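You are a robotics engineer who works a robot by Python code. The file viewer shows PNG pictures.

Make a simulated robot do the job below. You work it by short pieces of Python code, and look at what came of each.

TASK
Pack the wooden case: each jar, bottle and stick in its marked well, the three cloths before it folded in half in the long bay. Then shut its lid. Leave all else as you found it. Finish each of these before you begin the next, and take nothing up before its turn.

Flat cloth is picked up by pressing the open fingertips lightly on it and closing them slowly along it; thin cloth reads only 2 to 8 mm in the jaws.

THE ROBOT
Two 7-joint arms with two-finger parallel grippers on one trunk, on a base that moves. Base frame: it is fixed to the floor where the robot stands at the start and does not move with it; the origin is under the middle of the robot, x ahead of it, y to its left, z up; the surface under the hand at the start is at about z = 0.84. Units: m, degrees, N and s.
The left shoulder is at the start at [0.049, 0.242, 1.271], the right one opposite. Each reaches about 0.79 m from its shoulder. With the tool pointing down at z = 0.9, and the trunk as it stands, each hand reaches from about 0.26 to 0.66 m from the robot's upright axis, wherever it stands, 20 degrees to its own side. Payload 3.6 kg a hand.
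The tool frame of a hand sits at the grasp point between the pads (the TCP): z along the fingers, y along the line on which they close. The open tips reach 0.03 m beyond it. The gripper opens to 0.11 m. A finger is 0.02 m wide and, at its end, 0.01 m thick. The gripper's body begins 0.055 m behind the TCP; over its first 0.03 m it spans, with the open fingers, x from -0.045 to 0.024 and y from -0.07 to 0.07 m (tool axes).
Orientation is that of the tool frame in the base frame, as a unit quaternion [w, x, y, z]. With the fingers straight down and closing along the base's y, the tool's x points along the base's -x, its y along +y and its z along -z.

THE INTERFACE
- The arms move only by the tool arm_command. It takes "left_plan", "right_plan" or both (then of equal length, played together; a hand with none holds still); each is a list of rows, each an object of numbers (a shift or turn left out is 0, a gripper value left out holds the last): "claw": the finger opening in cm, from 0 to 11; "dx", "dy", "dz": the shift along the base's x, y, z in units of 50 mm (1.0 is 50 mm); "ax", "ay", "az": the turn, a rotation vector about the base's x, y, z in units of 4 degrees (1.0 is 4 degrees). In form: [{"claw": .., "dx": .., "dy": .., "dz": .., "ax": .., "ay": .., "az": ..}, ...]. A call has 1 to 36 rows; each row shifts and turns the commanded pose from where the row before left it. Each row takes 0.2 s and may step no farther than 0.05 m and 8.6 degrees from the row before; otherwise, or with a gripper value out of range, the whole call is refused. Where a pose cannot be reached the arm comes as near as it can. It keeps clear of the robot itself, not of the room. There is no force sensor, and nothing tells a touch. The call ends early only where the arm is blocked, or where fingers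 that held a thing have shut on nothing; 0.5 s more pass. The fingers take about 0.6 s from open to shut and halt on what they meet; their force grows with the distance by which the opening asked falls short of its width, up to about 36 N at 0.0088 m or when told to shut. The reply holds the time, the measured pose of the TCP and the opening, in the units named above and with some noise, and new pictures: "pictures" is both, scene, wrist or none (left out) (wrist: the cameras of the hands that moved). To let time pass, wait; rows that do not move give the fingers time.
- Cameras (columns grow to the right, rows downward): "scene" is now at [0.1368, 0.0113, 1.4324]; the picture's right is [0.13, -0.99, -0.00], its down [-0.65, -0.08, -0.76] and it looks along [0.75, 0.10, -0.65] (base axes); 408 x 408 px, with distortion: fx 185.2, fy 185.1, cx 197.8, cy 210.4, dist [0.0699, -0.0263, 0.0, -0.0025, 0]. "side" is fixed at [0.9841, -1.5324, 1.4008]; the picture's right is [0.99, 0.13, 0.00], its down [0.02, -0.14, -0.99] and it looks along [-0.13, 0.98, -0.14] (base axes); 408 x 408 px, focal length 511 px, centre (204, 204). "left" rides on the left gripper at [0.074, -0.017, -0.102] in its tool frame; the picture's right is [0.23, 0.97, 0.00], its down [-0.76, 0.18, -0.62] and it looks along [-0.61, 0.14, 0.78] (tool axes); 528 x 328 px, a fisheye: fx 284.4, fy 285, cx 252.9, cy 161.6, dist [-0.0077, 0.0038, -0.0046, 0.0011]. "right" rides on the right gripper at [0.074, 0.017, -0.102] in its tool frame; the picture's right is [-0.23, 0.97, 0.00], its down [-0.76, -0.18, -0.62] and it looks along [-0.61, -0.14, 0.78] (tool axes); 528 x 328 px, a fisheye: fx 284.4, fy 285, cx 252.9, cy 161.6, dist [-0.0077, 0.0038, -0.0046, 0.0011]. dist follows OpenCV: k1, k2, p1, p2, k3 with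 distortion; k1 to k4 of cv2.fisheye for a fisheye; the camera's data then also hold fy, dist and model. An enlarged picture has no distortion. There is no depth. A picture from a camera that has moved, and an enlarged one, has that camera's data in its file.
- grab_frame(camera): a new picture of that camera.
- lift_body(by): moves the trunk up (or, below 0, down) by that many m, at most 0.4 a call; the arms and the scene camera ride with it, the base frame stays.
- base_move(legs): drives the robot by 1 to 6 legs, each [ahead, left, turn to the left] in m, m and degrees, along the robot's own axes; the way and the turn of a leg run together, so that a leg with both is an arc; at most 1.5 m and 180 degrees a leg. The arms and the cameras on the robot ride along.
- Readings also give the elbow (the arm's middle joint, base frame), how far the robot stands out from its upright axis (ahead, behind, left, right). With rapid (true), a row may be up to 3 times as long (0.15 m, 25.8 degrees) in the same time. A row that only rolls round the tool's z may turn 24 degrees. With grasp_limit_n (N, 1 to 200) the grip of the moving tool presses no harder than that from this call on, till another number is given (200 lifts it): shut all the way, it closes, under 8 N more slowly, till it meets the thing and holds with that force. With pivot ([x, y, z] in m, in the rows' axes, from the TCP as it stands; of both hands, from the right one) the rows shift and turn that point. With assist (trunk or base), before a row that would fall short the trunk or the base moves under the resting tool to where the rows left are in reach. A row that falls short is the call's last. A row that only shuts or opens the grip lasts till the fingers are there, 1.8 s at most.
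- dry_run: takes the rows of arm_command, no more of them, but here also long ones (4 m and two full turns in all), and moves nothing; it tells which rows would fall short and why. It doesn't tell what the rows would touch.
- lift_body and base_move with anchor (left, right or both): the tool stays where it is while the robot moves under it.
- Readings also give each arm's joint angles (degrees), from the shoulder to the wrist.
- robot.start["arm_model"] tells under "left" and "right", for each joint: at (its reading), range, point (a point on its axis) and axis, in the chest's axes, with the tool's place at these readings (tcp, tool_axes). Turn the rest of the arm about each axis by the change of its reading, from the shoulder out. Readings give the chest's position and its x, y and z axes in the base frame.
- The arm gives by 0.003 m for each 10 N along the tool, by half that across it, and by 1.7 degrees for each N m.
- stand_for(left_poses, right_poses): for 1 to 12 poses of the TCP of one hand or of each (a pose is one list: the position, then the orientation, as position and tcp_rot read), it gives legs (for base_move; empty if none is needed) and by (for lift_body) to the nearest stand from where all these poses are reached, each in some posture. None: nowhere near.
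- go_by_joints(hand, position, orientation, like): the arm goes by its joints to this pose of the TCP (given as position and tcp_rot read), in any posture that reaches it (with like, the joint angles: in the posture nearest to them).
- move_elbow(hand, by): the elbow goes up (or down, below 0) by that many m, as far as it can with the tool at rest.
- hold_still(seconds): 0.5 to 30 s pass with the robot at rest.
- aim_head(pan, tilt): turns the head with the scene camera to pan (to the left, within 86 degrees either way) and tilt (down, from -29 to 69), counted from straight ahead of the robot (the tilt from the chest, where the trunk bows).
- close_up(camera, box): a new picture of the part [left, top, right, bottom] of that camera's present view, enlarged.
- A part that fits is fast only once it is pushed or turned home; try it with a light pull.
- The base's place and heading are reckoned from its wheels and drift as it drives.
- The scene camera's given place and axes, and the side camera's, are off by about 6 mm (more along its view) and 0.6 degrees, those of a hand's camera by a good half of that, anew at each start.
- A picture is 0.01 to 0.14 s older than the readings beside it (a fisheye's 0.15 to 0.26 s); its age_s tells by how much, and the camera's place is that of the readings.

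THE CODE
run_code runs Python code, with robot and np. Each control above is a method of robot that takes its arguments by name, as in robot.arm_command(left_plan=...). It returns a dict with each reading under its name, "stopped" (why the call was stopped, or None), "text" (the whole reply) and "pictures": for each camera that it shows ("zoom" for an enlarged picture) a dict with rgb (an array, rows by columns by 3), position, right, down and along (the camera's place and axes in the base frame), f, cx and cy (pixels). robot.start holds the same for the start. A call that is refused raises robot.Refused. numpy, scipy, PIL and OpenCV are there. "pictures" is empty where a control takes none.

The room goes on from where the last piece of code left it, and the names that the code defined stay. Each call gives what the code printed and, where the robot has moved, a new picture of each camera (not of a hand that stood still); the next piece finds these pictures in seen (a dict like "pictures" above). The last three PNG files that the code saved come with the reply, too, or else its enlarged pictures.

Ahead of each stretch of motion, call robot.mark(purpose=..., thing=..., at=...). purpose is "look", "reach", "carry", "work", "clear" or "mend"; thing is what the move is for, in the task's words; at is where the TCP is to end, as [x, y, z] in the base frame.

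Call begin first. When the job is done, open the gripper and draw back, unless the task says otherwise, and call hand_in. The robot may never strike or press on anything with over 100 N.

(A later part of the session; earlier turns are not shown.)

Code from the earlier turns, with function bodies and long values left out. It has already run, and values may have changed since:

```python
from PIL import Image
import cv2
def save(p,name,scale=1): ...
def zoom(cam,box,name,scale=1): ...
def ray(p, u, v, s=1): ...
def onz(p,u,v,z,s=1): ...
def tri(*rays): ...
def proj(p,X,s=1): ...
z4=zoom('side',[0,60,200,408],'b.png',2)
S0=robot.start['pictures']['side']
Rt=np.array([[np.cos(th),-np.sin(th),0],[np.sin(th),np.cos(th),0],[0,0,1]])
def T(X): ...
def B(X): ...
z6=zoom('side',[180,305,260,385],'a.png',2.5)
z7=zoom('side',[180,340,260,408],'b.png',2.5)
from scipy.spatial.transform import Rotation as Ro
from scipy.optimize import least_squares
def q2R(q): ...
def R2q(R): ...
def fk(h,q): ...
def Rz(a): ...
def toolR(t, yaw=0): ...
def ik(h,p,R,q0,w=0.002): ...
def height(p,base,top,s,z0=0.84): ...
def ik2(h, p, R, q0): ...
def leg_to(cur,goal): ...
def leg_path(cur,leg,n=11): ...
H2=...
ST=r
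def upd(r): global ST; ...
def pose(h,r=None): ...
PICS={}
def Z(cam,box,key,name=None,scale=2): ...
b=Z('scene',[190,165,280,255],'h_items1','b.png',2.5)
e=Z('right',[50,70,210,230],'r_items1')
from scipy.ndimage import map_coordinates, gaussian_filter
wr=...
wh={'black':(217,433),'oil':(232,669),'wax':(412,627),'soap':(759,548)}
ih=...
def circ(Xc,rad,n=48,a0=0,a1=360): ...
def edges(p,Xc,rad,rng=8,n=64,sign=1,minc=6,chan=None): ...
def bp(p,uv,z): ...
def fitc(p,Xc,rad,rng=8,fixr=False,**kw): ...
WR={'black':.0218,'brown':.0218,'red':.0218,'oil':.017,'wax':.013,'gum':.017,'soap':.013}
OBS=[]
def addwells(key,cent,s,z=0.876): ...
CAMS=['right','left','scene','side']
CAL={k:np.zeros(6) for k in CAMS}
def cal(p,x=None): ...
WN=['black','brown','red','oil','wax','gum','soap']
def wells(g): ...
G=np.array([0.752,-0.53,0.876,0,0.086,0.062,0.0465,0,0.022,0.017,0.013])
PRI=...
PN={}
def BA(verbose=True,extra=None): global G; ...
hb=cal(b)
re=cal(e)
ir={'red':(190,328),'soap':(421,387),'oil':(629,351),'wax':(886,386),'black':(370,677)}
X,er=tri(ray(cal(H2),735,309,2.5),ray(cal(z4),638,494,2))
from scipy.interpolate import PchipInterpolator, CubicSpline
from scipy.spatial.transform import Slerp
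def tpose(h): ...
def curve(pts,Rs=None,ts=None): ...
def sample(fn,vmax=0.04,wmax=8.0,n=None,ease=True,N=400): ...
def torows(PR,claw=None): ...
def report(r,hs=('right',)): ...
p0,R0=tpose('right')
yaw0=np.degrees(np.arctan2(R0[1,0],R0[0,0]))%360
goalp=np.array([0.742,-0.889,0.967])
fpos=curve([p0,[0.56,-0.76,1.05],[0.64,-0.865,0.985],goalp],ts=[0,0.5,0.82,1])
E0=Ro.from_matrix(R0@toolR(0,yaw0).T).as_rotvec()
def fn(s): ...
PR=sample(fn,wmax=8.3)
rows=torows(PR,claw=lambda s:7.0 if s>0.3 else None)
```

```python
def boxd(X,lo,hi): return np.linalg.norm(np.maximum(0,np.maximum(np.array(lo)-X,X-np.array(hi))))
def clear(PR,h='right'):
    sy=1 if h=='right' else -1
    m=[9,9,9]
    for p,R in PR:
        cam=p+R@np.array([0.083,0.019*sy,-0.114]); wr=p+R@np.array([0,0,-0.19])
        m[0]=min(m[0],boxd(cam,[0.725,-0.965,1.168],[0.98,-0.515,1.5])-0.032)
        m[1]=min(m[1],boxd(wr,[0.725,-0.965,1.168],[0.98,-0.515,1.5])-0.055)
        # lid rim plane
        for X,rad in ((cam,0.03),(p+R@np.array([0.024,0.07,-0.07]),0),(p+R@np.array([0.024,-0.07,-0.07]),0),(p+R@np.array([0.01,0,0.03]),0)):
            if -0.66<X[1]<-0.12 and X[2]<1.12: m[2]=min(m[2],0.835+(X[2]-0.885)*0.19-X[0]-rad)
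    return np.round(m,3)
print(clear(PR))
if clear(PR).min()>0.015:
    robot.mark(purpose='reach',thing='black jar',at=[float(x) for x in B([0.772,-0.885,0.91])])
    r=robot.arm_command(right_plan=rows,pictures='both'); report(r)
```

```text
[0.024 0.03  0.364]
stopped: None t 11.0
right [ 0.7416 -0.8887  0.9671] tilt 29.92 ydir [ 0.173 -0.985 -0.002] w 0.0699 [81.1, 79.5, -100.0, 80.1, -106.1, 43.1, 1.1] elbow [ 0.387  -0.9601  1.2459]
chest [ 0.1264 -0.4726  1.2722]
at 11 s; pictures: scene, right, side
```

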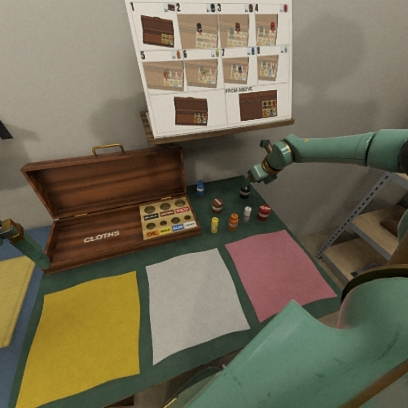

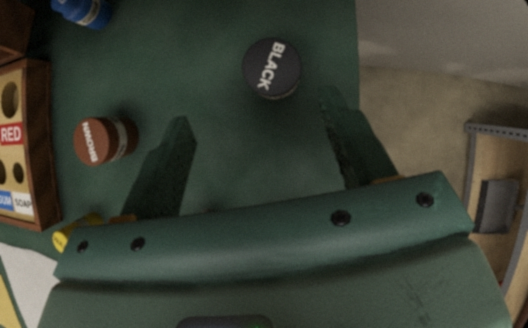

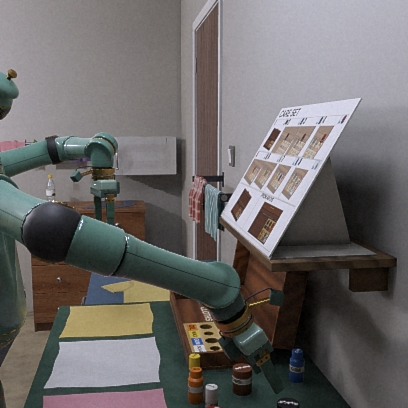

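```python
a=Z('right',[160,0,380,220],'r_black1','a.png',2)
b=Z('right',[0,60,140,200],'r_wells2','b.png',2)
c=Z('scene',[135,180,205,250],'h_wells2')
d=Z('scene',[190,165,280,255],'h_items2')
e=Z('side',[200,280,320,400],'s_hand1','c.png',2.5)
def tool2(X,h='right',st=None):
    p,R=pose(h,st); return p+np.atleast_2d(X)@R.T
w=ST['right_width']/2
print(proj(cal(a),tool2([[0.01,w,0.03],[-0.01,w,0.03],[0.01,-w,0.03],[-0.01,-w,0.03]]),2))
print(proj(cal(e),tool2([[0.01,w+.01,0.03],[-0.01,w+.01,0.03],[0.01,-w,0.03],[-0.01,-w,0.03]]),2.5))
```

```text
[[711.3201 503.5244]
 [722.2253 640.3349]
 [178.9978 610.6449]
 [229.0026 730.79  ]]
[[ 760.8074  946.6896]
 [ 684.0675 1006.463 ]
 [ 585.9382  774.6323]
 [ 514.3814  829.0081]]
at 11 s; pictures: a.png, b.png, c.png
```

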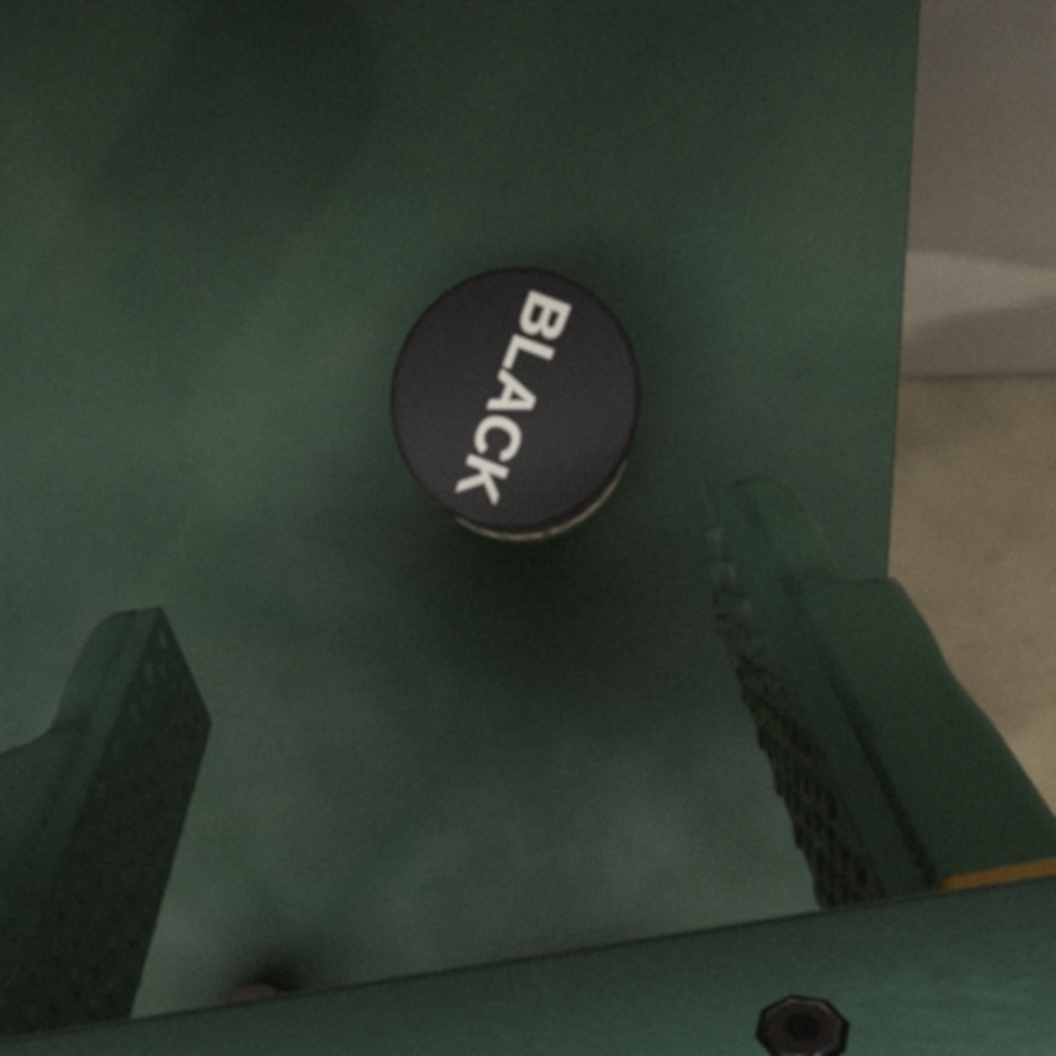

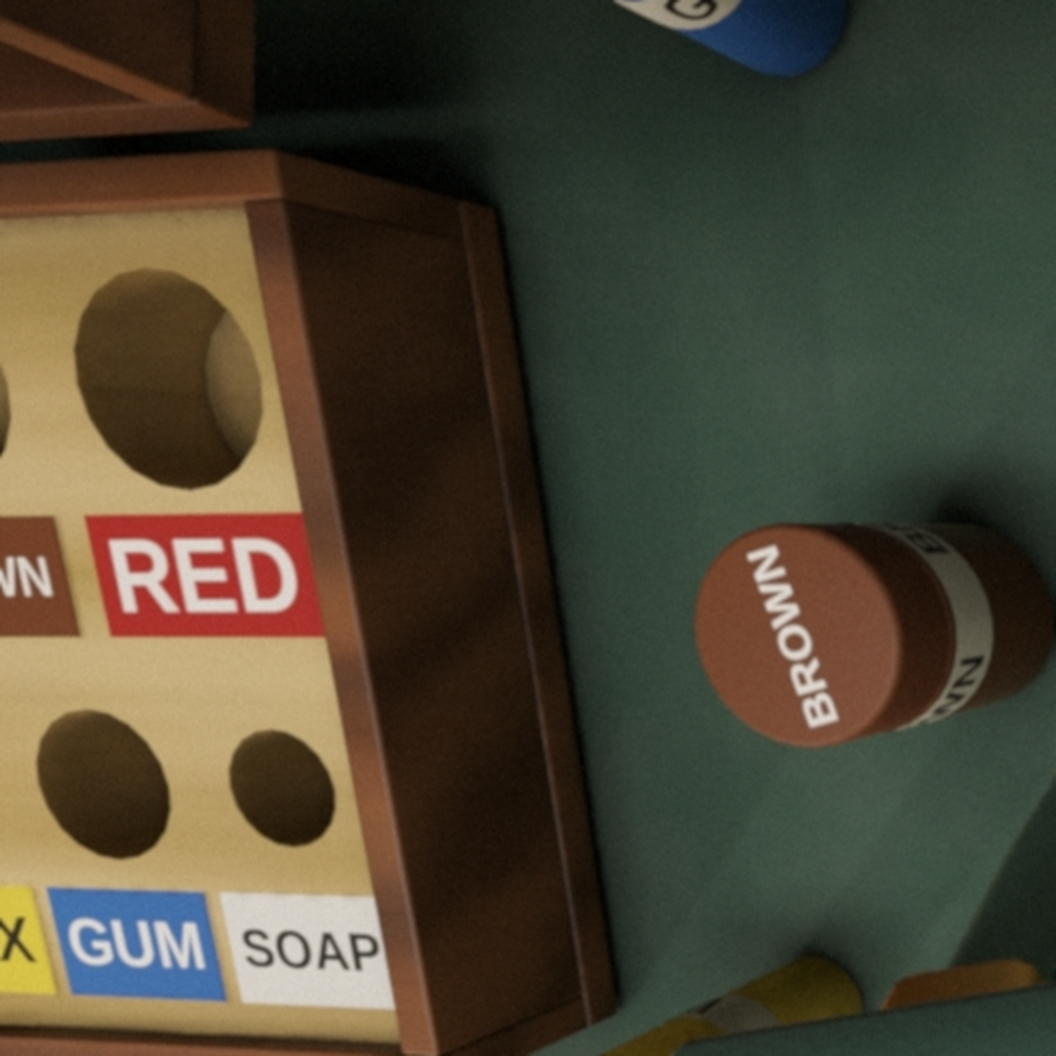

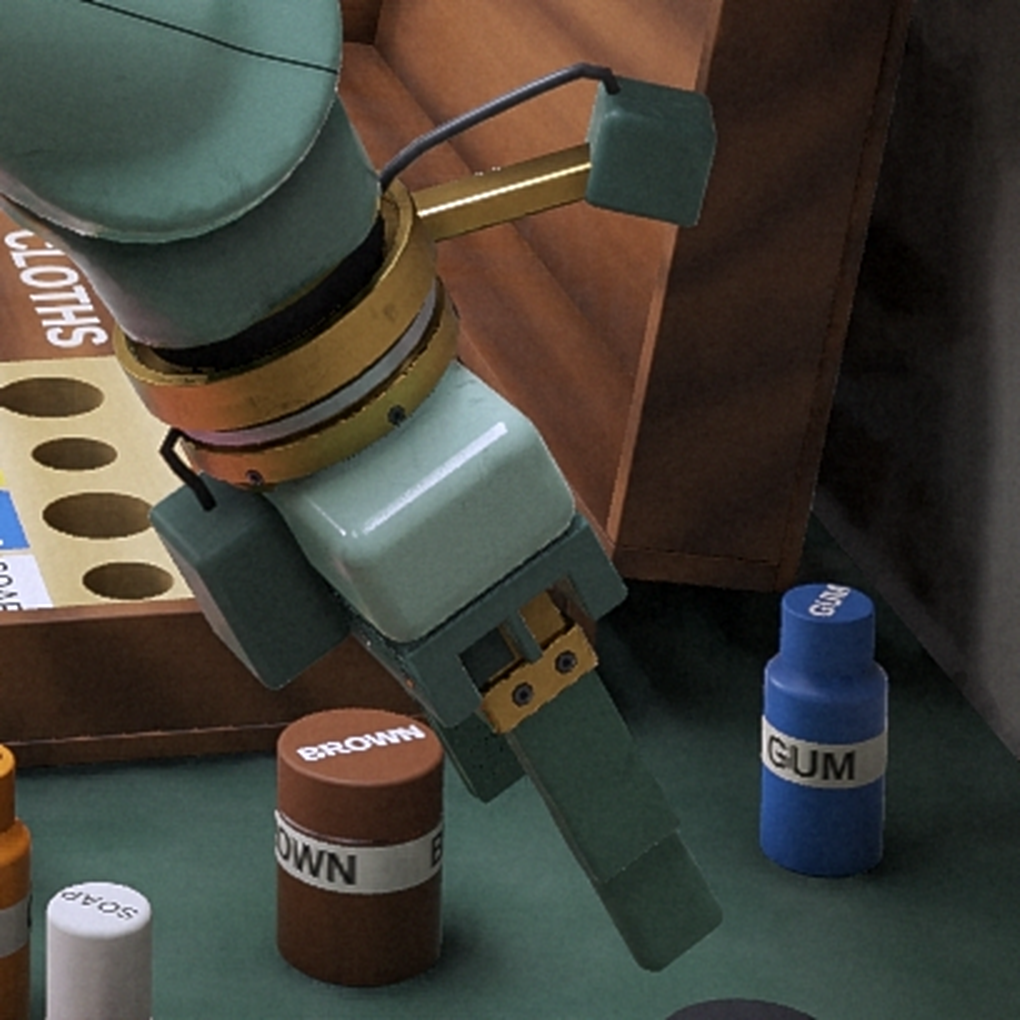

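```python
def enh(p,name,scale=2,lo=None,hi=None,gam=1.0,marks=None):
    im=np.asarray(p['rgb'],float)
    lo=np.percentile(im,1) if lo is None else lo; hi=np.percentile(im,99) if hi is None else hi
    im=(np.clip((im-lo)/(hi-lo),0,1)**gam*255).astype('uint8')
    im=np.array(Image.fromarray(im).resize((int(im.shape[1]*scale),int(im.shape[0]*scale)),Image.BICUBIC))
    for m,col in (marks or []):
        for q in np.atleast_2d(m): cv2.circle(im,(int(round(q[0]*8)),int(round(q[1]*8))),12,col,-1,cv2.LINE_AA,3)
    Image.fromarray(im).save(name)
def avgZ(cam,box,key,n=4):
    ims=[Z(cam,box,key)['rgb'].astype(float) for i in range(n)]
    PICS[key]['rgb']=np.mean(ims,0); return PICS[key]
f1=avgZ('right',[140,90,228,178],'r_tipL1'); enh(f1,'a.png')
f2=avgZ('right',[290,65,378,153],'r_tipR1'); enh(f2,'b.png')
```

```text
at 11 s; pictures: a.png, b.png
```

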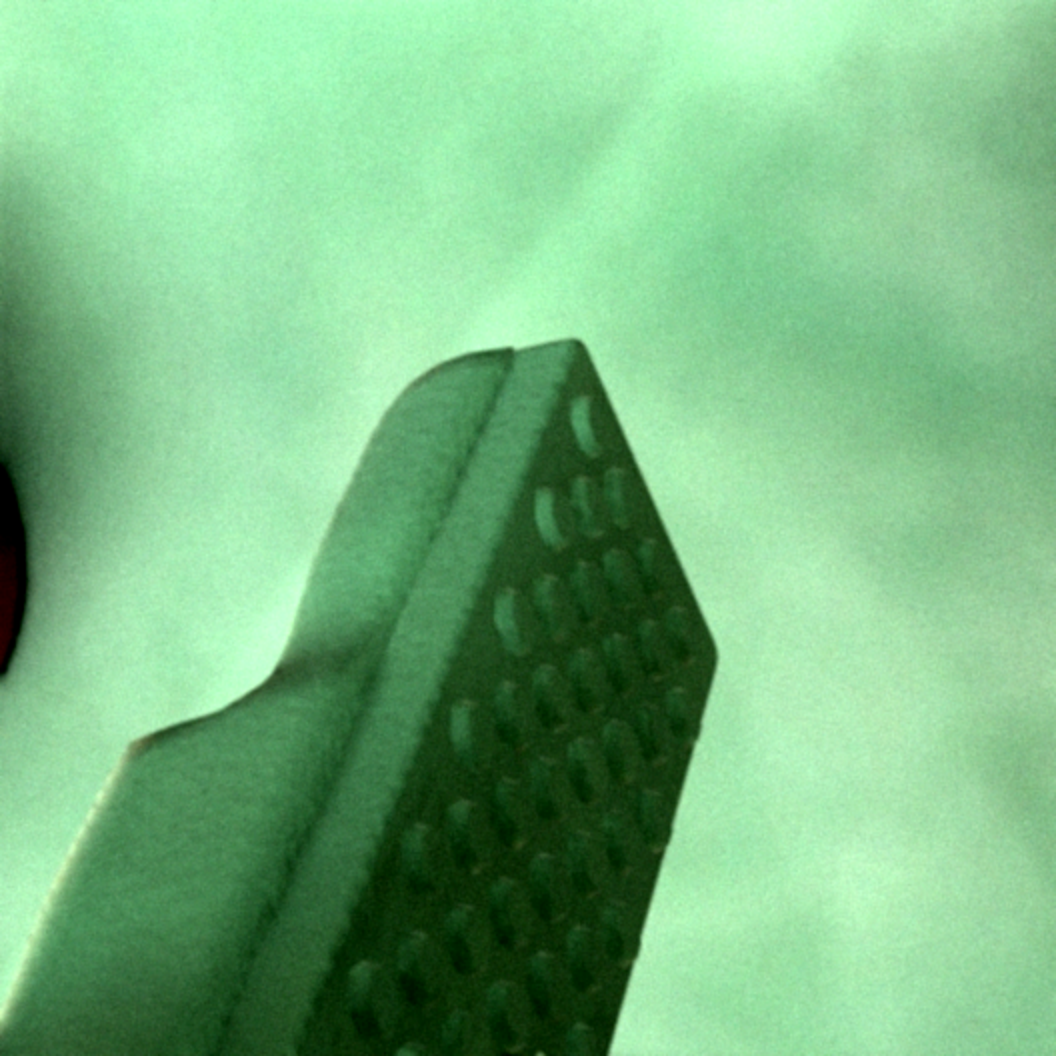

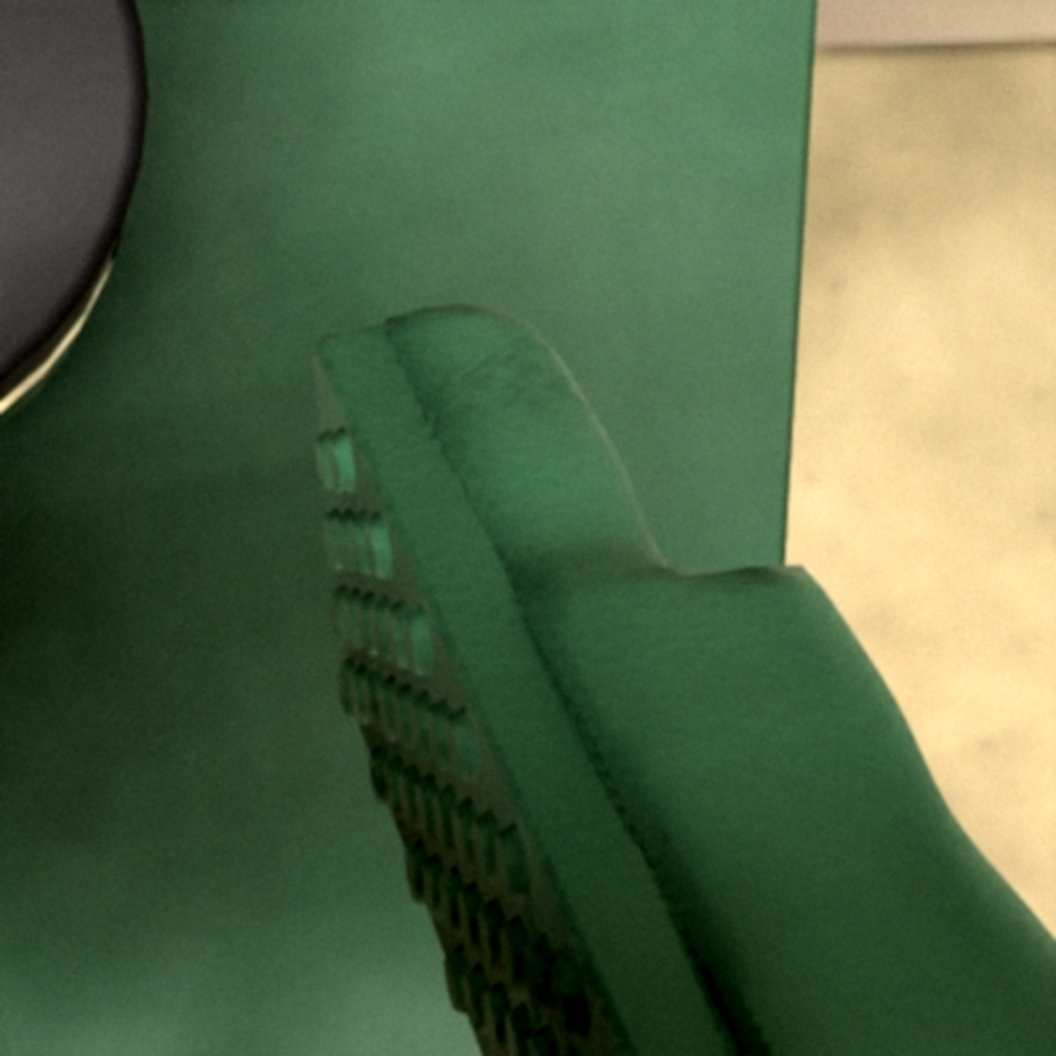

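```python
TIPS=[('r_tipL1',(581,338),(1,-1)),('r_tipL1',(718,656),(-1,-1)),('r_tipR1',(315,340),(1,1)),('r_items1',(763,410),(1,-1)),('r_items1',(833,550),(-1,-1))]
def tipres(g,C_,verbose=False):
    out=[]
    for key,uv,(sx,sy) in TIPS:
        p=PICS[key]; h=p['cam']; w=p['st'][h+'_width']/2+0.0003
        X=tool2([sx*0.01,sy*w,0.03],h,p['st'])[0]
        o,d=ray(cal(p,C_[h]),*uv,2); er=(X-o)-d*((X-o)@d)
        out.append(er/0.0004)
        if verbose: print(key,pose(h,p['st'])[1].T@er*1000)
    return np.concatenate(out)
def addwells2(key,names=WN,rng=10,nmin=24):
    p=PICS[key]; pc_=cal(p); W=wells(G)
    for k in names:
        uv=proj(pc_,W[k][0])[0]
        if uv.min()<-20 or uv.max()>p['rgb'].shape[0]+20: continue
        f=fitc(pc_,W[k][0],W[k][1],rng=rng)
        if f is None: print(key,k,'none'); continue
        print(key,k,np.round(T(f['c']-W[k][0])*1000,1),round(f['r'],4),f['n'],round(f['rms'],2))
        if f['n']>=nmin: OBS.append((key,k,f['E']))
addwells('r_wells2',{'red':(168,378),'gum':(104,784),'soap':(282,788)},2,z=0.886)
addwells2('h_wells2')
BA(extra=tipres); tipres(G,CAL,True)
for z in (0.895,0.90,0.905):
    f=fitc(cal(a),onz(cal(a),516,398,z,2),0.021,rng=8); print(z,T(f['c']),f['r'],f['n'],f['rms'])
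    f=fitc(cal(b),onz(cal(b),798,634,z,2),0.021,rng=8,sign=-1,chan=[1,-0.5,-0.5]); print('  brown',z,T(f['c']),f['r'],f['n'],f['rms'])
print(*[T(v) if i==0 else v for i,v in enumerate(tri(ray(cal(a),516,398,2),ray(cal(PICS['h_items1']),634,249,2.5),ray(cal(PICS['r_items1']),370,677,2)))])
print(*[T(v) if i==0 else v for i,v in enumerate(tri(ray(cal(b),798,634,2),ray(cal(PICS['h_items1']),318,414,2.5)))])
```

```text
r_wells2 red [ 0.7972 -0.6039  0.886 ] 0.0212 64 0.11
r_wells2 gum [ 0.7145 -0.5666  0.886 ] 0.0163 64 0.09
r_wells2 soap [ 0.7138 -0.611   0.886 ] 0.0125 64 0.07
h_wells2 black [0.5 0.7 0. ] 0.0216 64 0.09
h_wells2 brown [0.5 0.7 0. ] 0.0216 64 0.09
h_wells2 red [0.6 0.7 0. ] 0.0216 64 0.08
h_wells2 oil [0.4 0.6 0. ] 0.0168 64 0.05
h_wells2 wax [0.5 0.6 0. ] 0.0128 64 0.05
h_wells2 gum [0.5 0.6 0. ] 0.0168 64 0.06
h_wells2 soap [0.6 0.6 0. ] 0.0128 64 0.04
G [ 0.7518 -0.5312  0.8793 -0.0087  0.0861  0.0615  0.046  -0.0006  0.0219
  0.017   0.013 ] sd [0.001  0.001  0.0012 0.0026 0.0003]
right [-0.001   0.5025  0.782 ] [-0.2153 -0.2099 -0.4344]
left [2.6554 3.5114 4.7389] [0.1133 0.3323 0.2003]
scene [-3.5409  4.4133 22.8371] [-0.6067  0.2085  0.3887]
side [-5.9654  2.3283  6.4139] [-0.1524  0.2459 -0.1091]
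  h_wells1 [-0.2  0.1 -0.1] [-0.01 -0.01 -0.  ]
  h_wells2 [ 0.2 -0.   0.1] [-0.01  0.01  0.02]
  l_wells1 [0.1 0.1 0.1] [0.01 0.02 0.01]
  r_wells1 [-0.5  0.2 -0.2] [ 0.06 -0.19 -0.18]
  r_wells2 [-0.2  0.1  0.2] [-0.11  0.12  0.02]
  s_wells [-0.  0.  0.] [-0.    0.01 -0.  ]
rms 0.3650012539371616
r_tipL1 [-0.0612 -0.0194 -0.0375]
r_tipL1 [-0.7549  0.1183 -0.4303]
r_tipR1 [-0.5028 -0.0376 -0.2373]
r_items1 [ 1.0615 -0.1813  0.4135]
r_items1 [0.3127 0.2473 0.334 ]
0.895 [ 0.7914 -0.8934  0.895 ] 0.02094409035356873 56 0.1683996179207648
  brown 0.895 [ 0.742  -0.7401  0.895 ] 0.020783943221569595 62 0.12749342428480107
0.9 [ 0.7905 -0.8937  0.9   ] 0.02041117081400716 57 0.17477687201446893
  brown 0.9 [ 0.7424 -0.7442  0.9   ] 0.020256288184610876 62 0.1280106287751813
0.905 [ 0.7897 -0.8939  0.905 ] 0.019878403784337396 57 0.16920084490912943
  brown 0.905 [ 0.7428 -0.7484  0.905 ] 0.019724772749067934 62 0.12069685611615918
[ 0.7934 -0.8928  0.8903] [0.001  0.0016 0.0016]
[ 0.7425 -0.7392  0.8936] [0.0001 0.0001]
at 11 s; pictures: none, as the robot has not moved
```

```python
W=wells(G); p=cal(PICS['r_wells1'])
def floor_z(p,k,pts,s):
    out=[]
    for q in pts:
        zs=np.linspace(0.835,0.875,161)
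        e_=[abs(np.linalg.norm(onz(p,*q,z,s)[:2]-W[k][0][:2])-W[k][1]) for z in zs]
        out.append(zs[int(np.argmin(e_))])
    return out
print('red',floor_z(p,'red',[(168,754)],2),'brown',floor_z(p,'brown',[(412,770)],2),'gum',floor_z(p,'gum',[(355,481)],2),'soap',floor_z(p,'soap',[(150,451)],2),'wax',floor_z(p,'wax',[(558,481)],2))
print('red2',floor_z(cal(b),'red',[(205,375)],2))
hw=cal(PICS['h_wells1']); s7=dict(z7,cam='side'); 
def tt(*r):
    X,er=tri(*r); return T(X),er
print('case BR top',tt(ray(cal(b),277,151,2),ray(hw,753,211,2.5)))
print('case FR top',tt(ray(cal(PICS['l_wells1']),64,174,2),ray(hw,956,697,2.5),ray(cal(s7),118,335,2.5)))
print('case FR bottom',tt(ray(cal(b),619,1012,2),ray(hw,954,799,2.5)))
print('inner BR top',tt(ray(cal(b),247,201,2),ray(hw,733,241,2.5)))
for k in WN: print(k,T(W[k][0]))
```

```text
red [np.float64(0.85825)] brown [np.float64(0.85875)] gum [np.float64(0.8594999999999999)] soap [np.float64(0.8585)] wax [np.float64(0.86)]
red2 [np.float64(0.859)]
case BR top (array([ 0.8354, -0.6343,  0.8838]), array([0.0005, 0.0005]))
case FR top (array([ 0.641 , -0.6329,  0.8836]), array([0.0002, 0.0002, 0.0001]))
case FR bottom (array([ 0.6417, -0.6329,  0.8416]), array([0.0003, 0.0003]))
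inner BR top (array([ 0.8264, -0.6252,  0.8829]), array([0.0013, 0.0013]))
black [ 0.7954 -0.4701  0.8793]
brown [ 0.7949 -0.5316  0.8793]
red [ 0.7943 -0.5931  0.8793]
oil [ 0.7094 -0.4625  0.8793]
wax [ 0.709  -0.5085  0.8793]
gum [ 0.7086 -0.5545  0.8793]
soap [ 0.7082 -0.6004  0.8793]
at 11 s; pictures: none, as the robot has not moved
```

```python
def go(pts,Rs=None,ts=None,claw=None,vmax=0.04,wmax=8.0,n=None,pics='both',limit=None,extra=[],h='right',run=True,chk=True):
    p0,R0=tpose(h)
    pts=[p0]+[np.array(p,float) for p in pts]
    if Rs is None: Rs=[R0]*(len(pts)-1)
    if isinstance(Rs,np.ndarray) and Rs.ndim==2:
        if ts is None:
            d=np.linalg.norm(np.diff(pts,axis=0),axis=1)+1e-4; ts=np.r_[0,np.cumsum(d)]/d.sum()
        sl=Slerp([0,1],Ro.from_matrix([R0,Rs])); Rs=[sl(min(1,t)).as_matrix() for t in ts[1:]]
    fn=curve(pts,[R0]+list(Rs),ts)
    PR=sample(fn,vmax,wmax,n)
    rows=torows(PR,claw)+extra
    cl=clear(PR,h); print('rows',len(rows),'clear',cl)
    kw={h+'_plan':rows}
    t=robot.dry_run(**kw)['text']
    if 'every row is in reach' not in t: print(t); return None
    if chk and cl.min()<0.004: print('NOT RUN'); return None
    if not run: return PR
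    if limit: kw['grasp_limit_n']=limit
    r=robot.arm_command(pictures=pics,**kw); report(r,(h,)); return r
def mark(purpose,thing,at): robot.mark(purpose=purpose,thing=thing,at=[float(x) for x in B(at)])
def grip_at(c,t,yaw,ahead=0.008,dz=0.011):
    return np.array(c)+np.array([-ahead*np.cos(np.radians(yaw)),-ahead*np.sin(np.radians(yaw)),dz])
gp=grip_at([0.7916,-0.8933,0.896],30,10); print(gp)
mark('reach','black jar',gp)
r=go([gp],toolR(30,10),claw=5.6,vmax=0.025)
a=avgZ('right',[170,40,350,220],'r_black2',2); enh(a,'a.png',gam=0.7)
```

```text
[ 0.7837 -0.8947  0.907 ]
rows 5 clear [0.029 0.029 9.   ]
stopped: None t 12.5
right [ 0.7828 -0.8948  0.9075] tilt 29.92 ydir [ 0.173 -0.985 -0.002] w 0.0559 [71.7, 66.3, -97.3, 57.6, -89.1, 36.2, -13.3] elbow [ 0.4328 -0.9166  1.208 ]
chest [ 0.1263 -0.4727  1.2722]
at 12 s; pictures: scene, right, side, a.png
```

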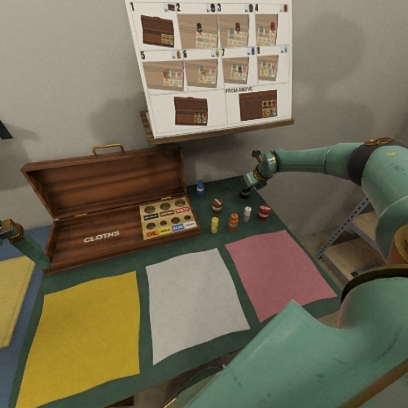

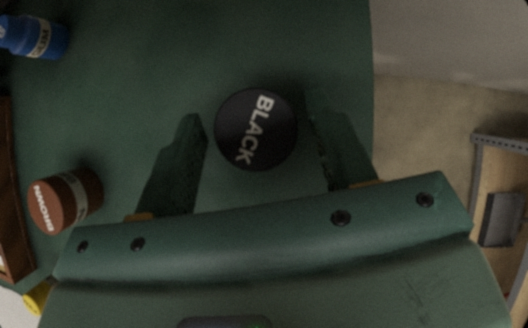

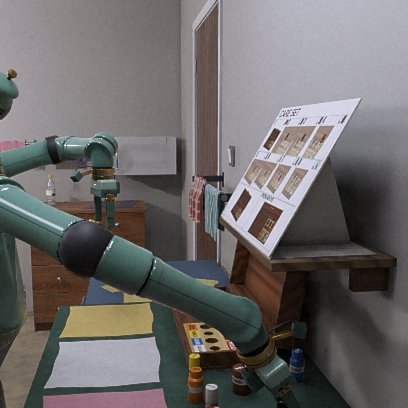

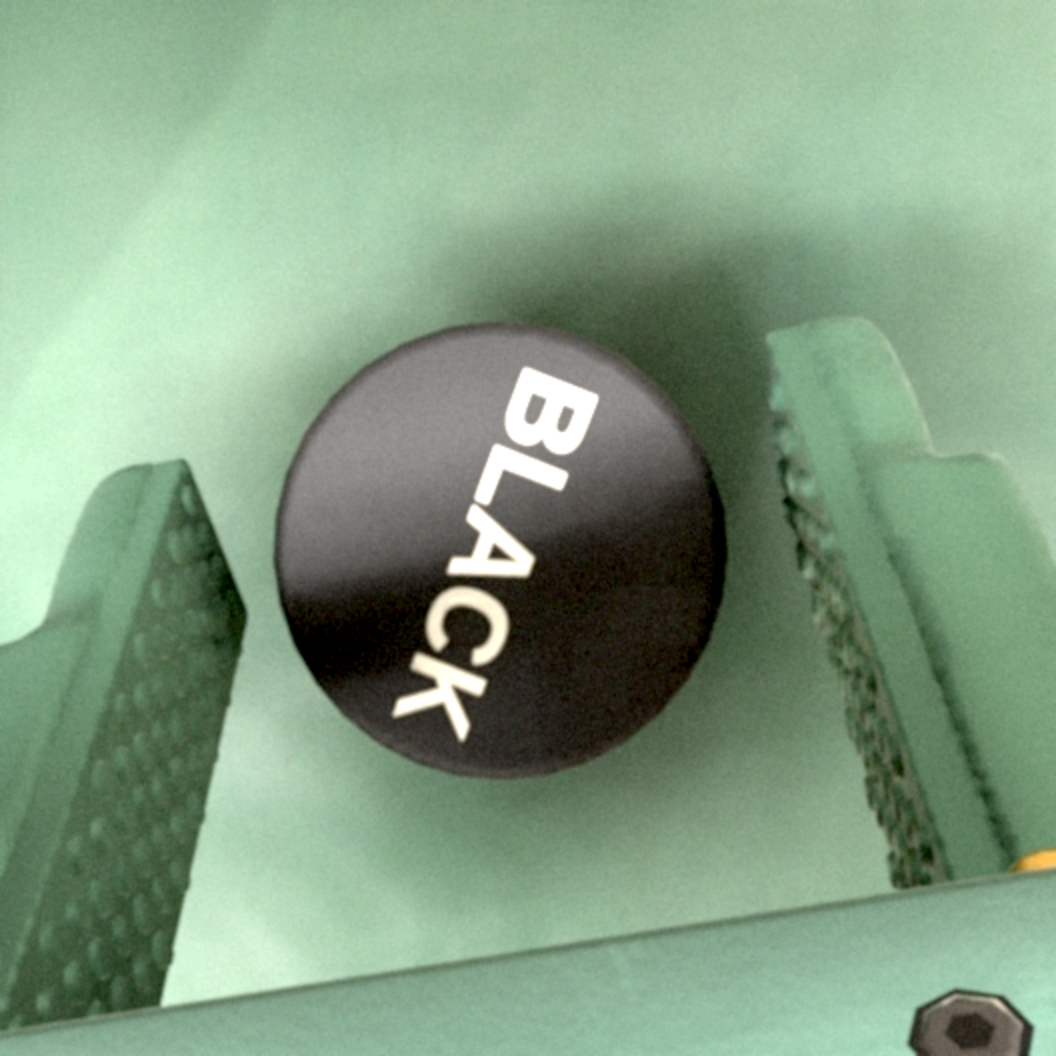

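```python
TIPS+=[('r_black2',(186,459),(1,-1)),('r_black2',(247,614),(-1,-1)),('r_black2',(767,334),(1,1))]
tipres(G,CAL,True)
def topfit(p,uv,s,rad,z0,**kw):
    pc_=cal(p); z=z0
    for i in range(2):
        f=fitc(pc_,onz(pc_,*uv,z,s),rad,rng=kw.pop('rng',8) if i==0 else 6,**kw)
        o=pc_['position']; X=o+(f['c']-o)*rad/f['r']; z=X[2]
    h=p['cam']; P,R=pose(h,p['st'])
    print('top',T(X),'n',f['n'],'rms',round(f['rms'],2),'in tool mm',np.round(R.T@(X-P)*1000,2),'rel table mm',np.round(T(X-P)*1000,2))
    return X,f
X,f=topfit(a,(501,550),2,0.021,0.894,sign=1,chan=[-1,2,-1])
```

```text
r_tipL1 [-0.0612 -0.0194 -0.0375]
r_tipL1 [-0.7549  0.1183 -0.4303]
r_tipR1 [-0.5028 -0.0376 -0.2373]
r_items1 [ 1.0615 -0.1813  0.4135]
r_items1 [0.3127 0.2473 0.334 ]
r_black2 [-0.0488 -0.0132 -0.0283]
r_black2 [-0.9314  0.205  -0.5164]
r_black2 [-0.4506 -0.2237 -0.1981]
top [ 0.7918 -0.8938  0.8926] n 63 rms 0.08 in tool mm [ 0.38  0.64 17.36] rel table mm [  8.96   0.95 -14.86]
at 12 s; pictures: none, as the robot has not moved
```

```python
mark('reach','black jar',tpose('right')[0])
r=robot.arm_command(right_plan=[{'claw':0}],grasp_limit_n=16,pictures='wrist'); report(r)
a=avgZ('right',[170,40,350,220],'r_black3',2)
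X,f=topfit(a,(501,550),2,0.021,0.894,sign=1,chan=[-1,2,-1])
P,R=pose('right'); HELD=R.T@(X-P); HAX=R.T@np.array([0,0,1.]); print(HELD,HAX)
enh(a,'a.png',gam=0.7)
```

```text
stopped: None t 13.6
right [ 0.783  -0.8944  0.9075] tilt 30.38 ydir [ 0.175 -0.985  0.003] w 0.0414 [71.6, 66.4, -97.4, 58.1, -89.7, 35.5, -12.4] elbow [ 0.4328 -0.9166  1.208 ]
chest [ 0.1263 -0.4726  1.2722]
top [ 0.7907 -0.8927  0.893 ] n 60 rms 0.12 in tool mm [-0.54 -0.34 16.48] rel table mm [  7.69   1.67 -14.49]
[-0.0005 -0.0003  0.0165] [ 0.5057  0.0027 -0.8627]
at 14 s; pictures: scene, right, side, a.png
```

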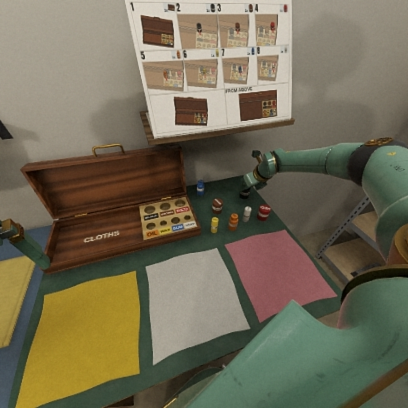

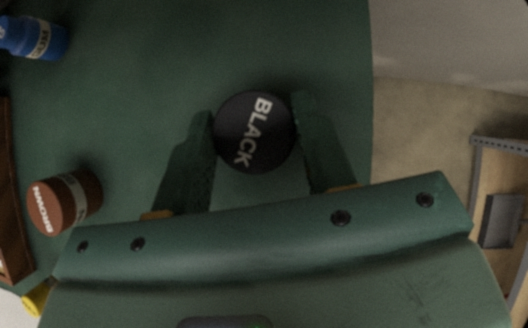

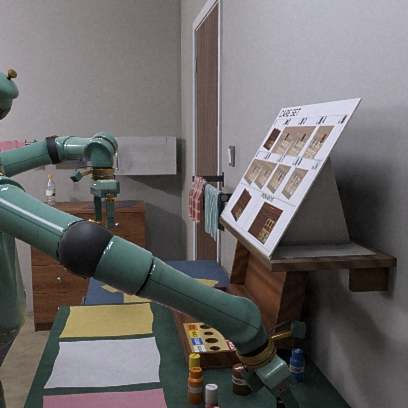

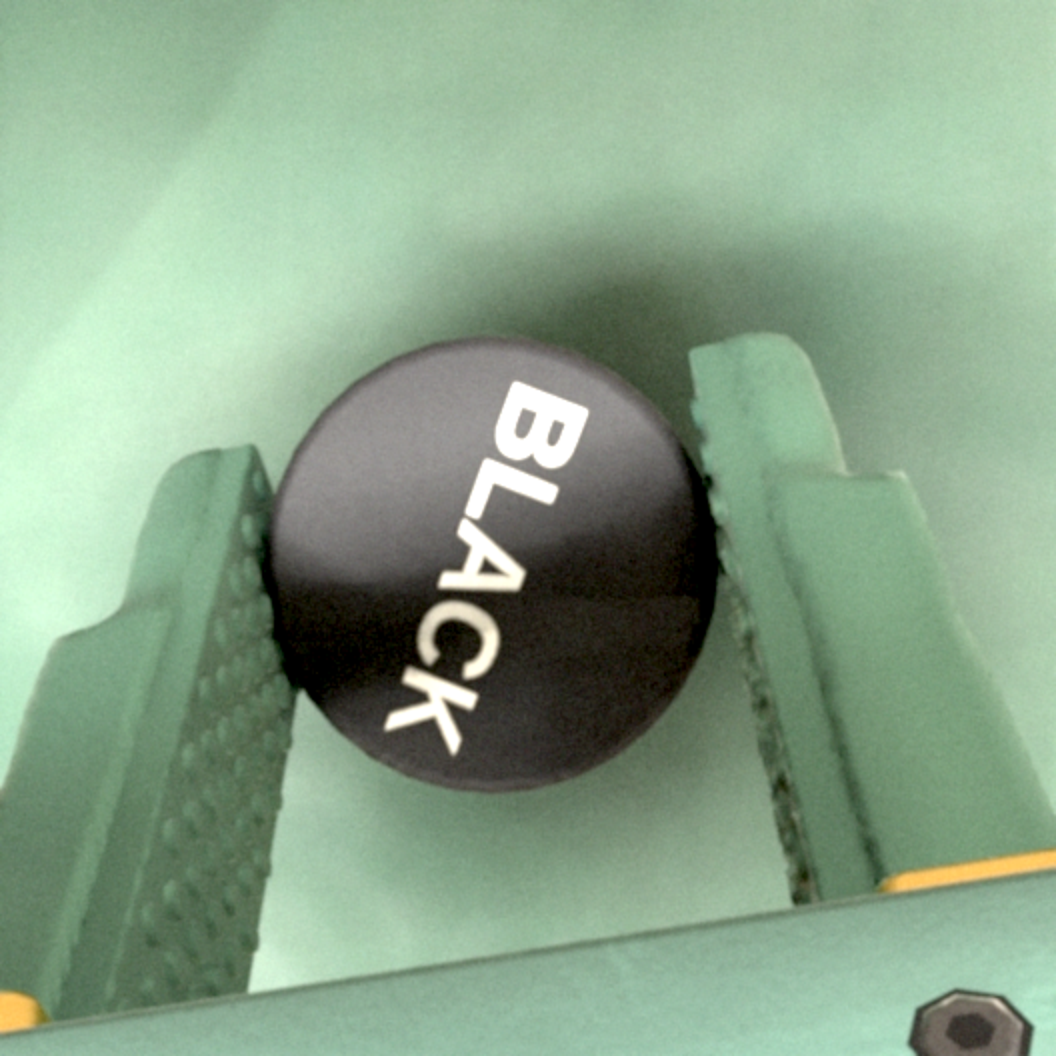

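```python
Rp=tpose('right')[1]; Rw=Rz(5)@Rp
wc=T(wells(G)['black'][0]); off=Rw@HELD
hov=np.array([wc[0]-off[0],wc[1]-off[1],0.9075+(wc[2]-0.841)+0.007]); print(hov)
mark('carry','black jar',hov-[0,0,0.027])
r=go([[0.777,-0.893,0.945],[0.745,-0.85,0.977],[0.738,-0.70,0.979],[0.755,-0.53,0.975],hov],Rw,vmax=0.042)
def inspect(k,tag):
    a=avgZ('right',[170,40,350,220],'r_%s_top'%tag,2)
    b=avgZ('right',[90,0,420,328],'r_%s_all'%tag,2); save(b,'a.png',2) if False else enh(b,'a.png',gam=0.8)
    Wc=wells(G)[k][0]+[0,0,0.012]
    uv=proj(cal(dict(S0,cam='side')),Wc)[0]; s=avgZ('side',[uv[0]-34,uv[1]-34,uv[0]+34,uv[1]+34],'s_%s'%tag,2); enh(s,'b.png',2.5,gam=0.7)
    hp=robot.grab_frame(camera='scene')['pictures']['scene']; hp['cam']='scene'
    uv=proj(cal(hp),Wc)[0]; h=avgZ('scene',[uv[0]-34,uv[1]-34,uv[0]+34,uv[1]+34],'h_%s'%tag,2); enh(h,'c.png',2.5,gam=0.7)
    return a,b,s,h
a,b,s_,h_=inspect('black','blackhov')
```

```text
[ 0.7879 -0.4724  0.9528]
rows 14 clear [0.017 0.005 0.033]
stopped: None t 16.9
right [ 0.7872 -0.4725  0.9521] tilt 30.21 ydir [ 0.258 -0.966  0.004] w 0.0412 [82.6, 25.4, -99.2, 64.2, -136.2, 61.2, 38.7] elbow [ 0.5232 -0.713   1.2062]
chest [ 0.1263 -0.4726  1.273 ]
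at 17 s; pictures: scene, right, side, a.png, b.png, c.png
```

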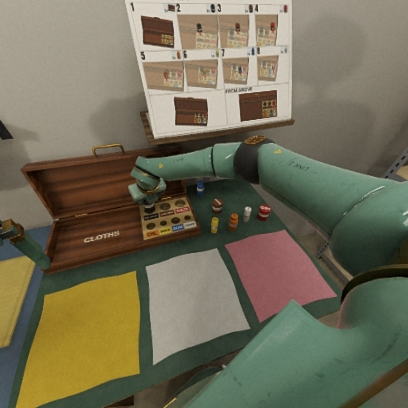

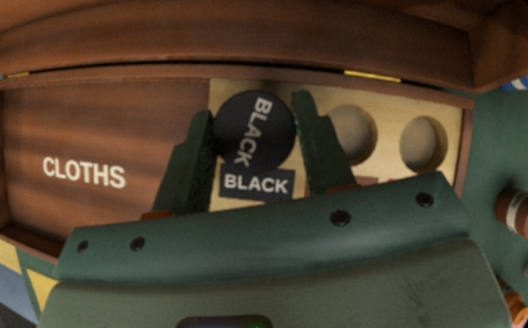

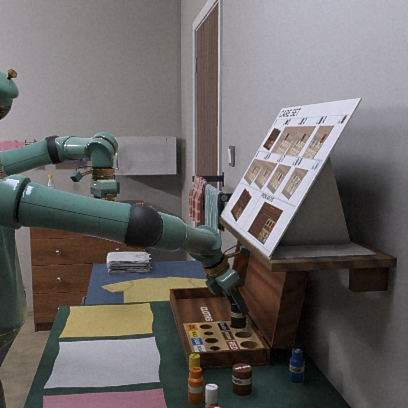

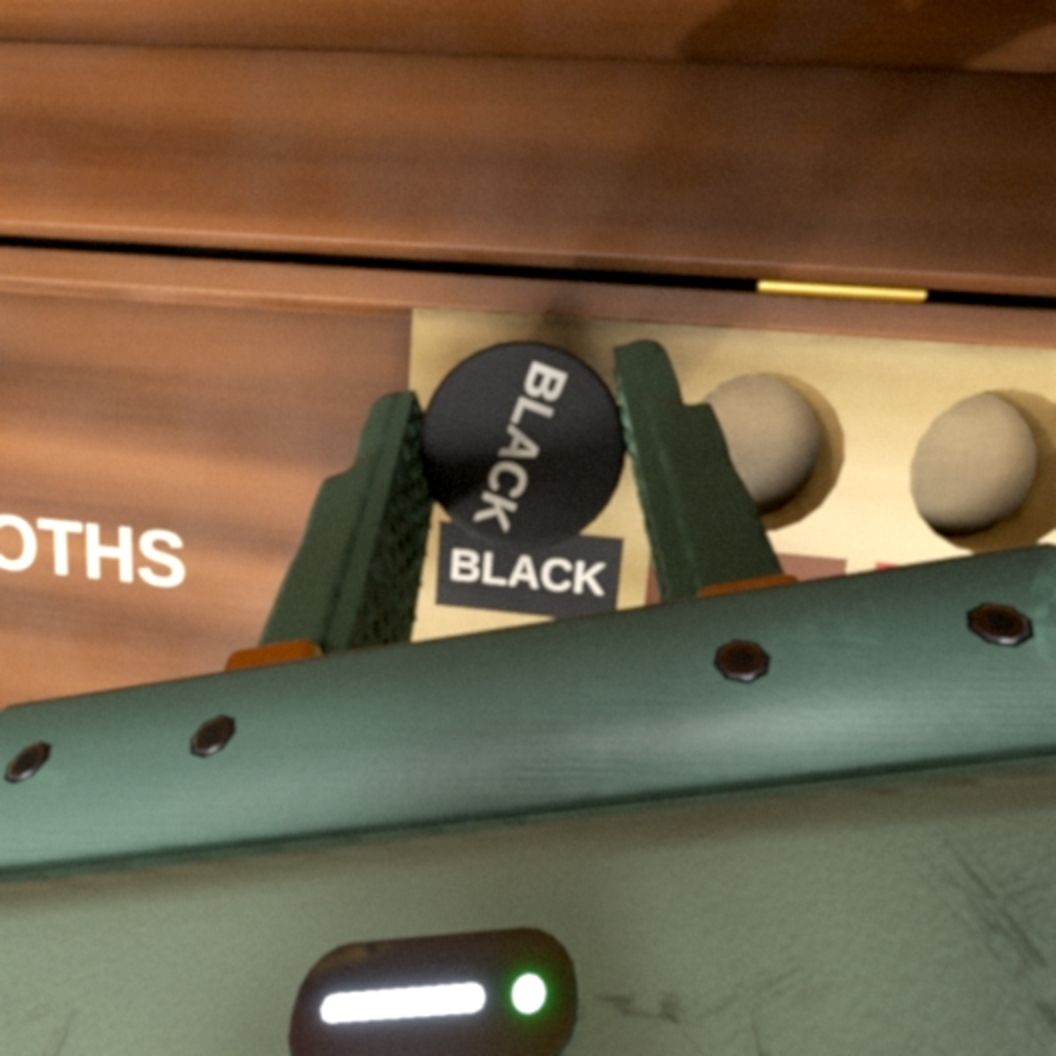

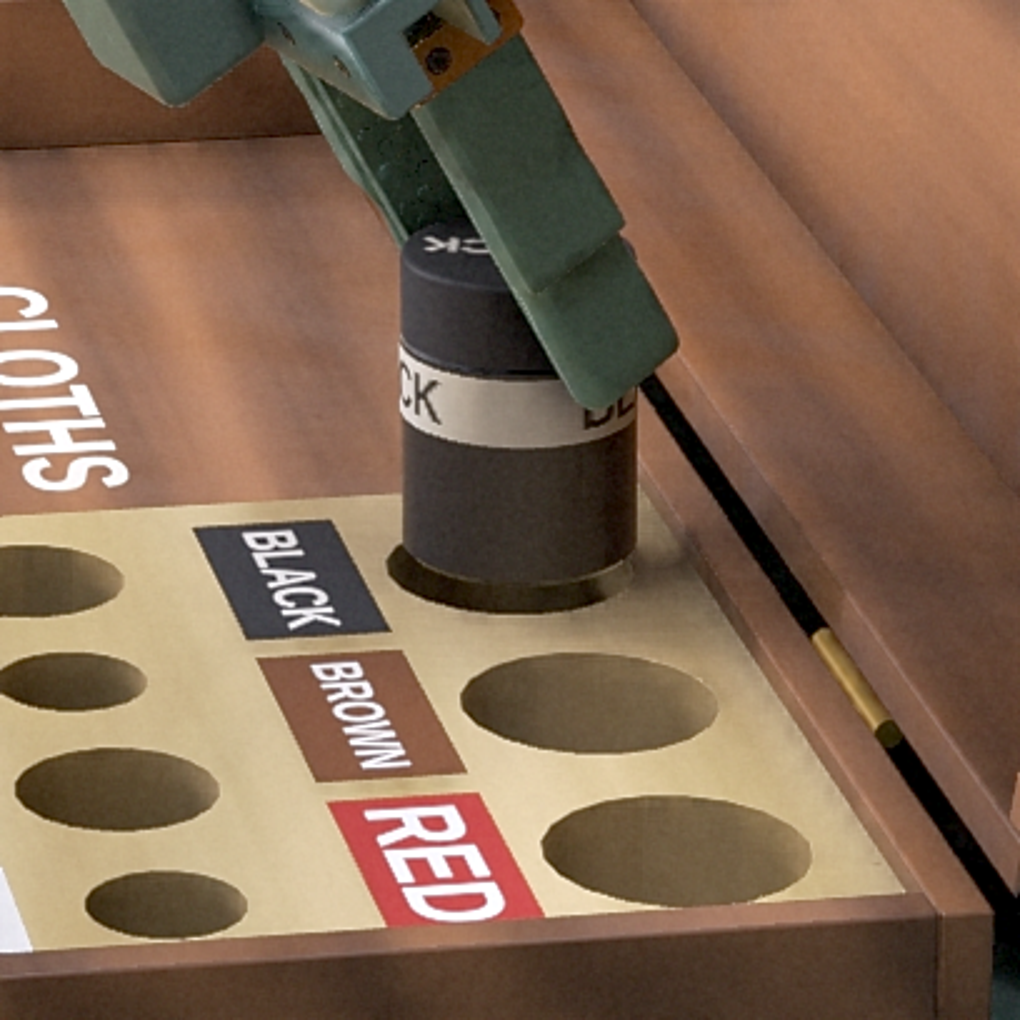

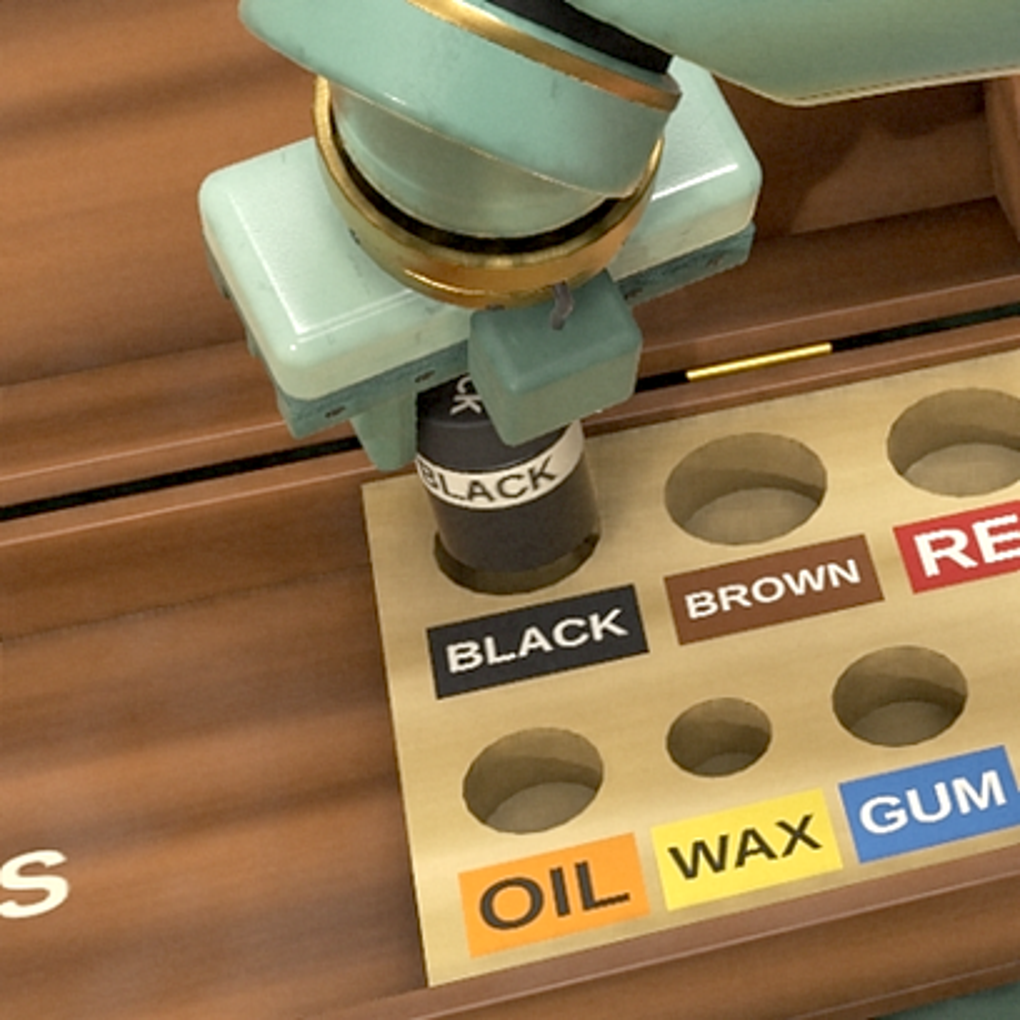

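```python
def register(p,names):
    pc_=cal(p); W=wells(G); D=[]
    for k in names:
        uv=proj(pc_,W[k][0])[0]
        if uv.min()<15 or uv.max()>p['rgb'].shape[0]-15: continue
        f=fitc(pc_,W[k][0],W[k][1],rng=6,fixr=True)
        if f and f['n']>=40: D.append(f['c']-W[k][0])
    if not D: print('no reg'); return pc_
    D=np.array(D); m=np.median(D,0); print('  reg',p['cam'],len(D),np.round(T(m)*1000,2),'sd',np.round(D.std(0)[:2]*1000,2))
    pc_['position']=pc_['position']-m; return pc_
def sil(pc_,c,rad,zs,rng=12):
    # lateral offsets of left and right outline at heights zs, against a vertical cylinder at c
    img=gaussian_filter(np.asarray(pc_['rgb'],float),(0.7,0.7,0)); o=pc_['position']
    d=(np.array(c)-o)[:2]; L=np.linalg.norm(d); d/=L; nrm=np.array([-d[1],d[0],0])
    ss=np.arange(-0.005,0.00501,0.00005); res={}
    for sg in (1,-1):
        prof=[]
        for z in zs:
            X=np.array([c[0],c[1],z])+np.outer(sg*rad+ss,nrm); uv=proj(pc_,X)
            v=np.stack([map_coordinates(img[...,i],[uv[:,1],uv[:,0]],order=3,prefilter=False,mode='nearest') for i in range(3)],1)
            g=np.linalg.norm(np.gradient(v,axis=0),axis=1); i=np.argmax(g); w=np.clip(g-0.6*g[i],0,None)*(np.abs(ss-ss[i])<0.0008)
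            prof.append(w@ss/w.sum())
        res[sg]=np.array(prof)
    return nrm,res[1],res[-1]
def footfix(k,s,h,rad,free,zs=(0.892,0.904),show=True):
    W=wells(G); c=W[k][0]; A=[];bb=[]; zz=np.linspace(zs[0],zs[1],7); mk=[]
    for p in (s,h):
        pc_=register(p,free); n,l,rr=sil(pc_,c,rad,zz)
        print('  ',p['cam'],'L',np.round(l*1000,2),'R',np.round(rr*1000,2))
        A.append(n[:2]); bb.append((np.median(l)+np.median(rr))/2); mk.append(pc_)
    x=np.linalg.solve(np.array(A),np.array(bb)); x=np.r_[x,0]
    print('item minus well (u,v) mm',np.round(T(x)[:2]*1000,2))
    return T(x),mk
dx,mk=footfix('black',s_,h_,0.021,['brown','red','oil','wax','gum','soap'])
X,f=topfit(a,(495,563),2,0.021,0.939,sign=1)
bw=register(b,['brown','red']); print('hand cam: top minus well',T(X+(bw['position']-cal(b)['position'])-wells(G)['black'][0])*1000)
```

```text
reg side 5 [-0.    0.11  0.  ] sd [0.02 0.03]
   side L [-1.75 -1.85 -1.91 -1.8  -1.76 -1.69 -1.64] R [-1.48 -1.42 -1.4  -1.4  -1.36 -1.31 -1.29]
  reg scene 5 [0.08 0.07 0.  ] sd [0.02 0.03]
   scene L [-2.19 -2.21 -2.15 -4.87 -4.16 -2.99 -4.7 ] R [-0.5  -0.54  4.72  3.06  1.73  0.65 -0.22]
item minus well (u,v) mm [ 1.35 -1.11]
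top [ 0.795  -0.4703  0.9371] n 48 rms 0.1 in tool mm [-0.57 -0.16 17.01] rel table mm [  7.76   2.18 -14.99]
  reg right 1 [-0.16  1.45  0.  ] sd [0. 0.]
hand cam: top minus well [-0.2394 -1.6933 57.861 ]
at 17 s; pictures: none, as the robot has not moved
```

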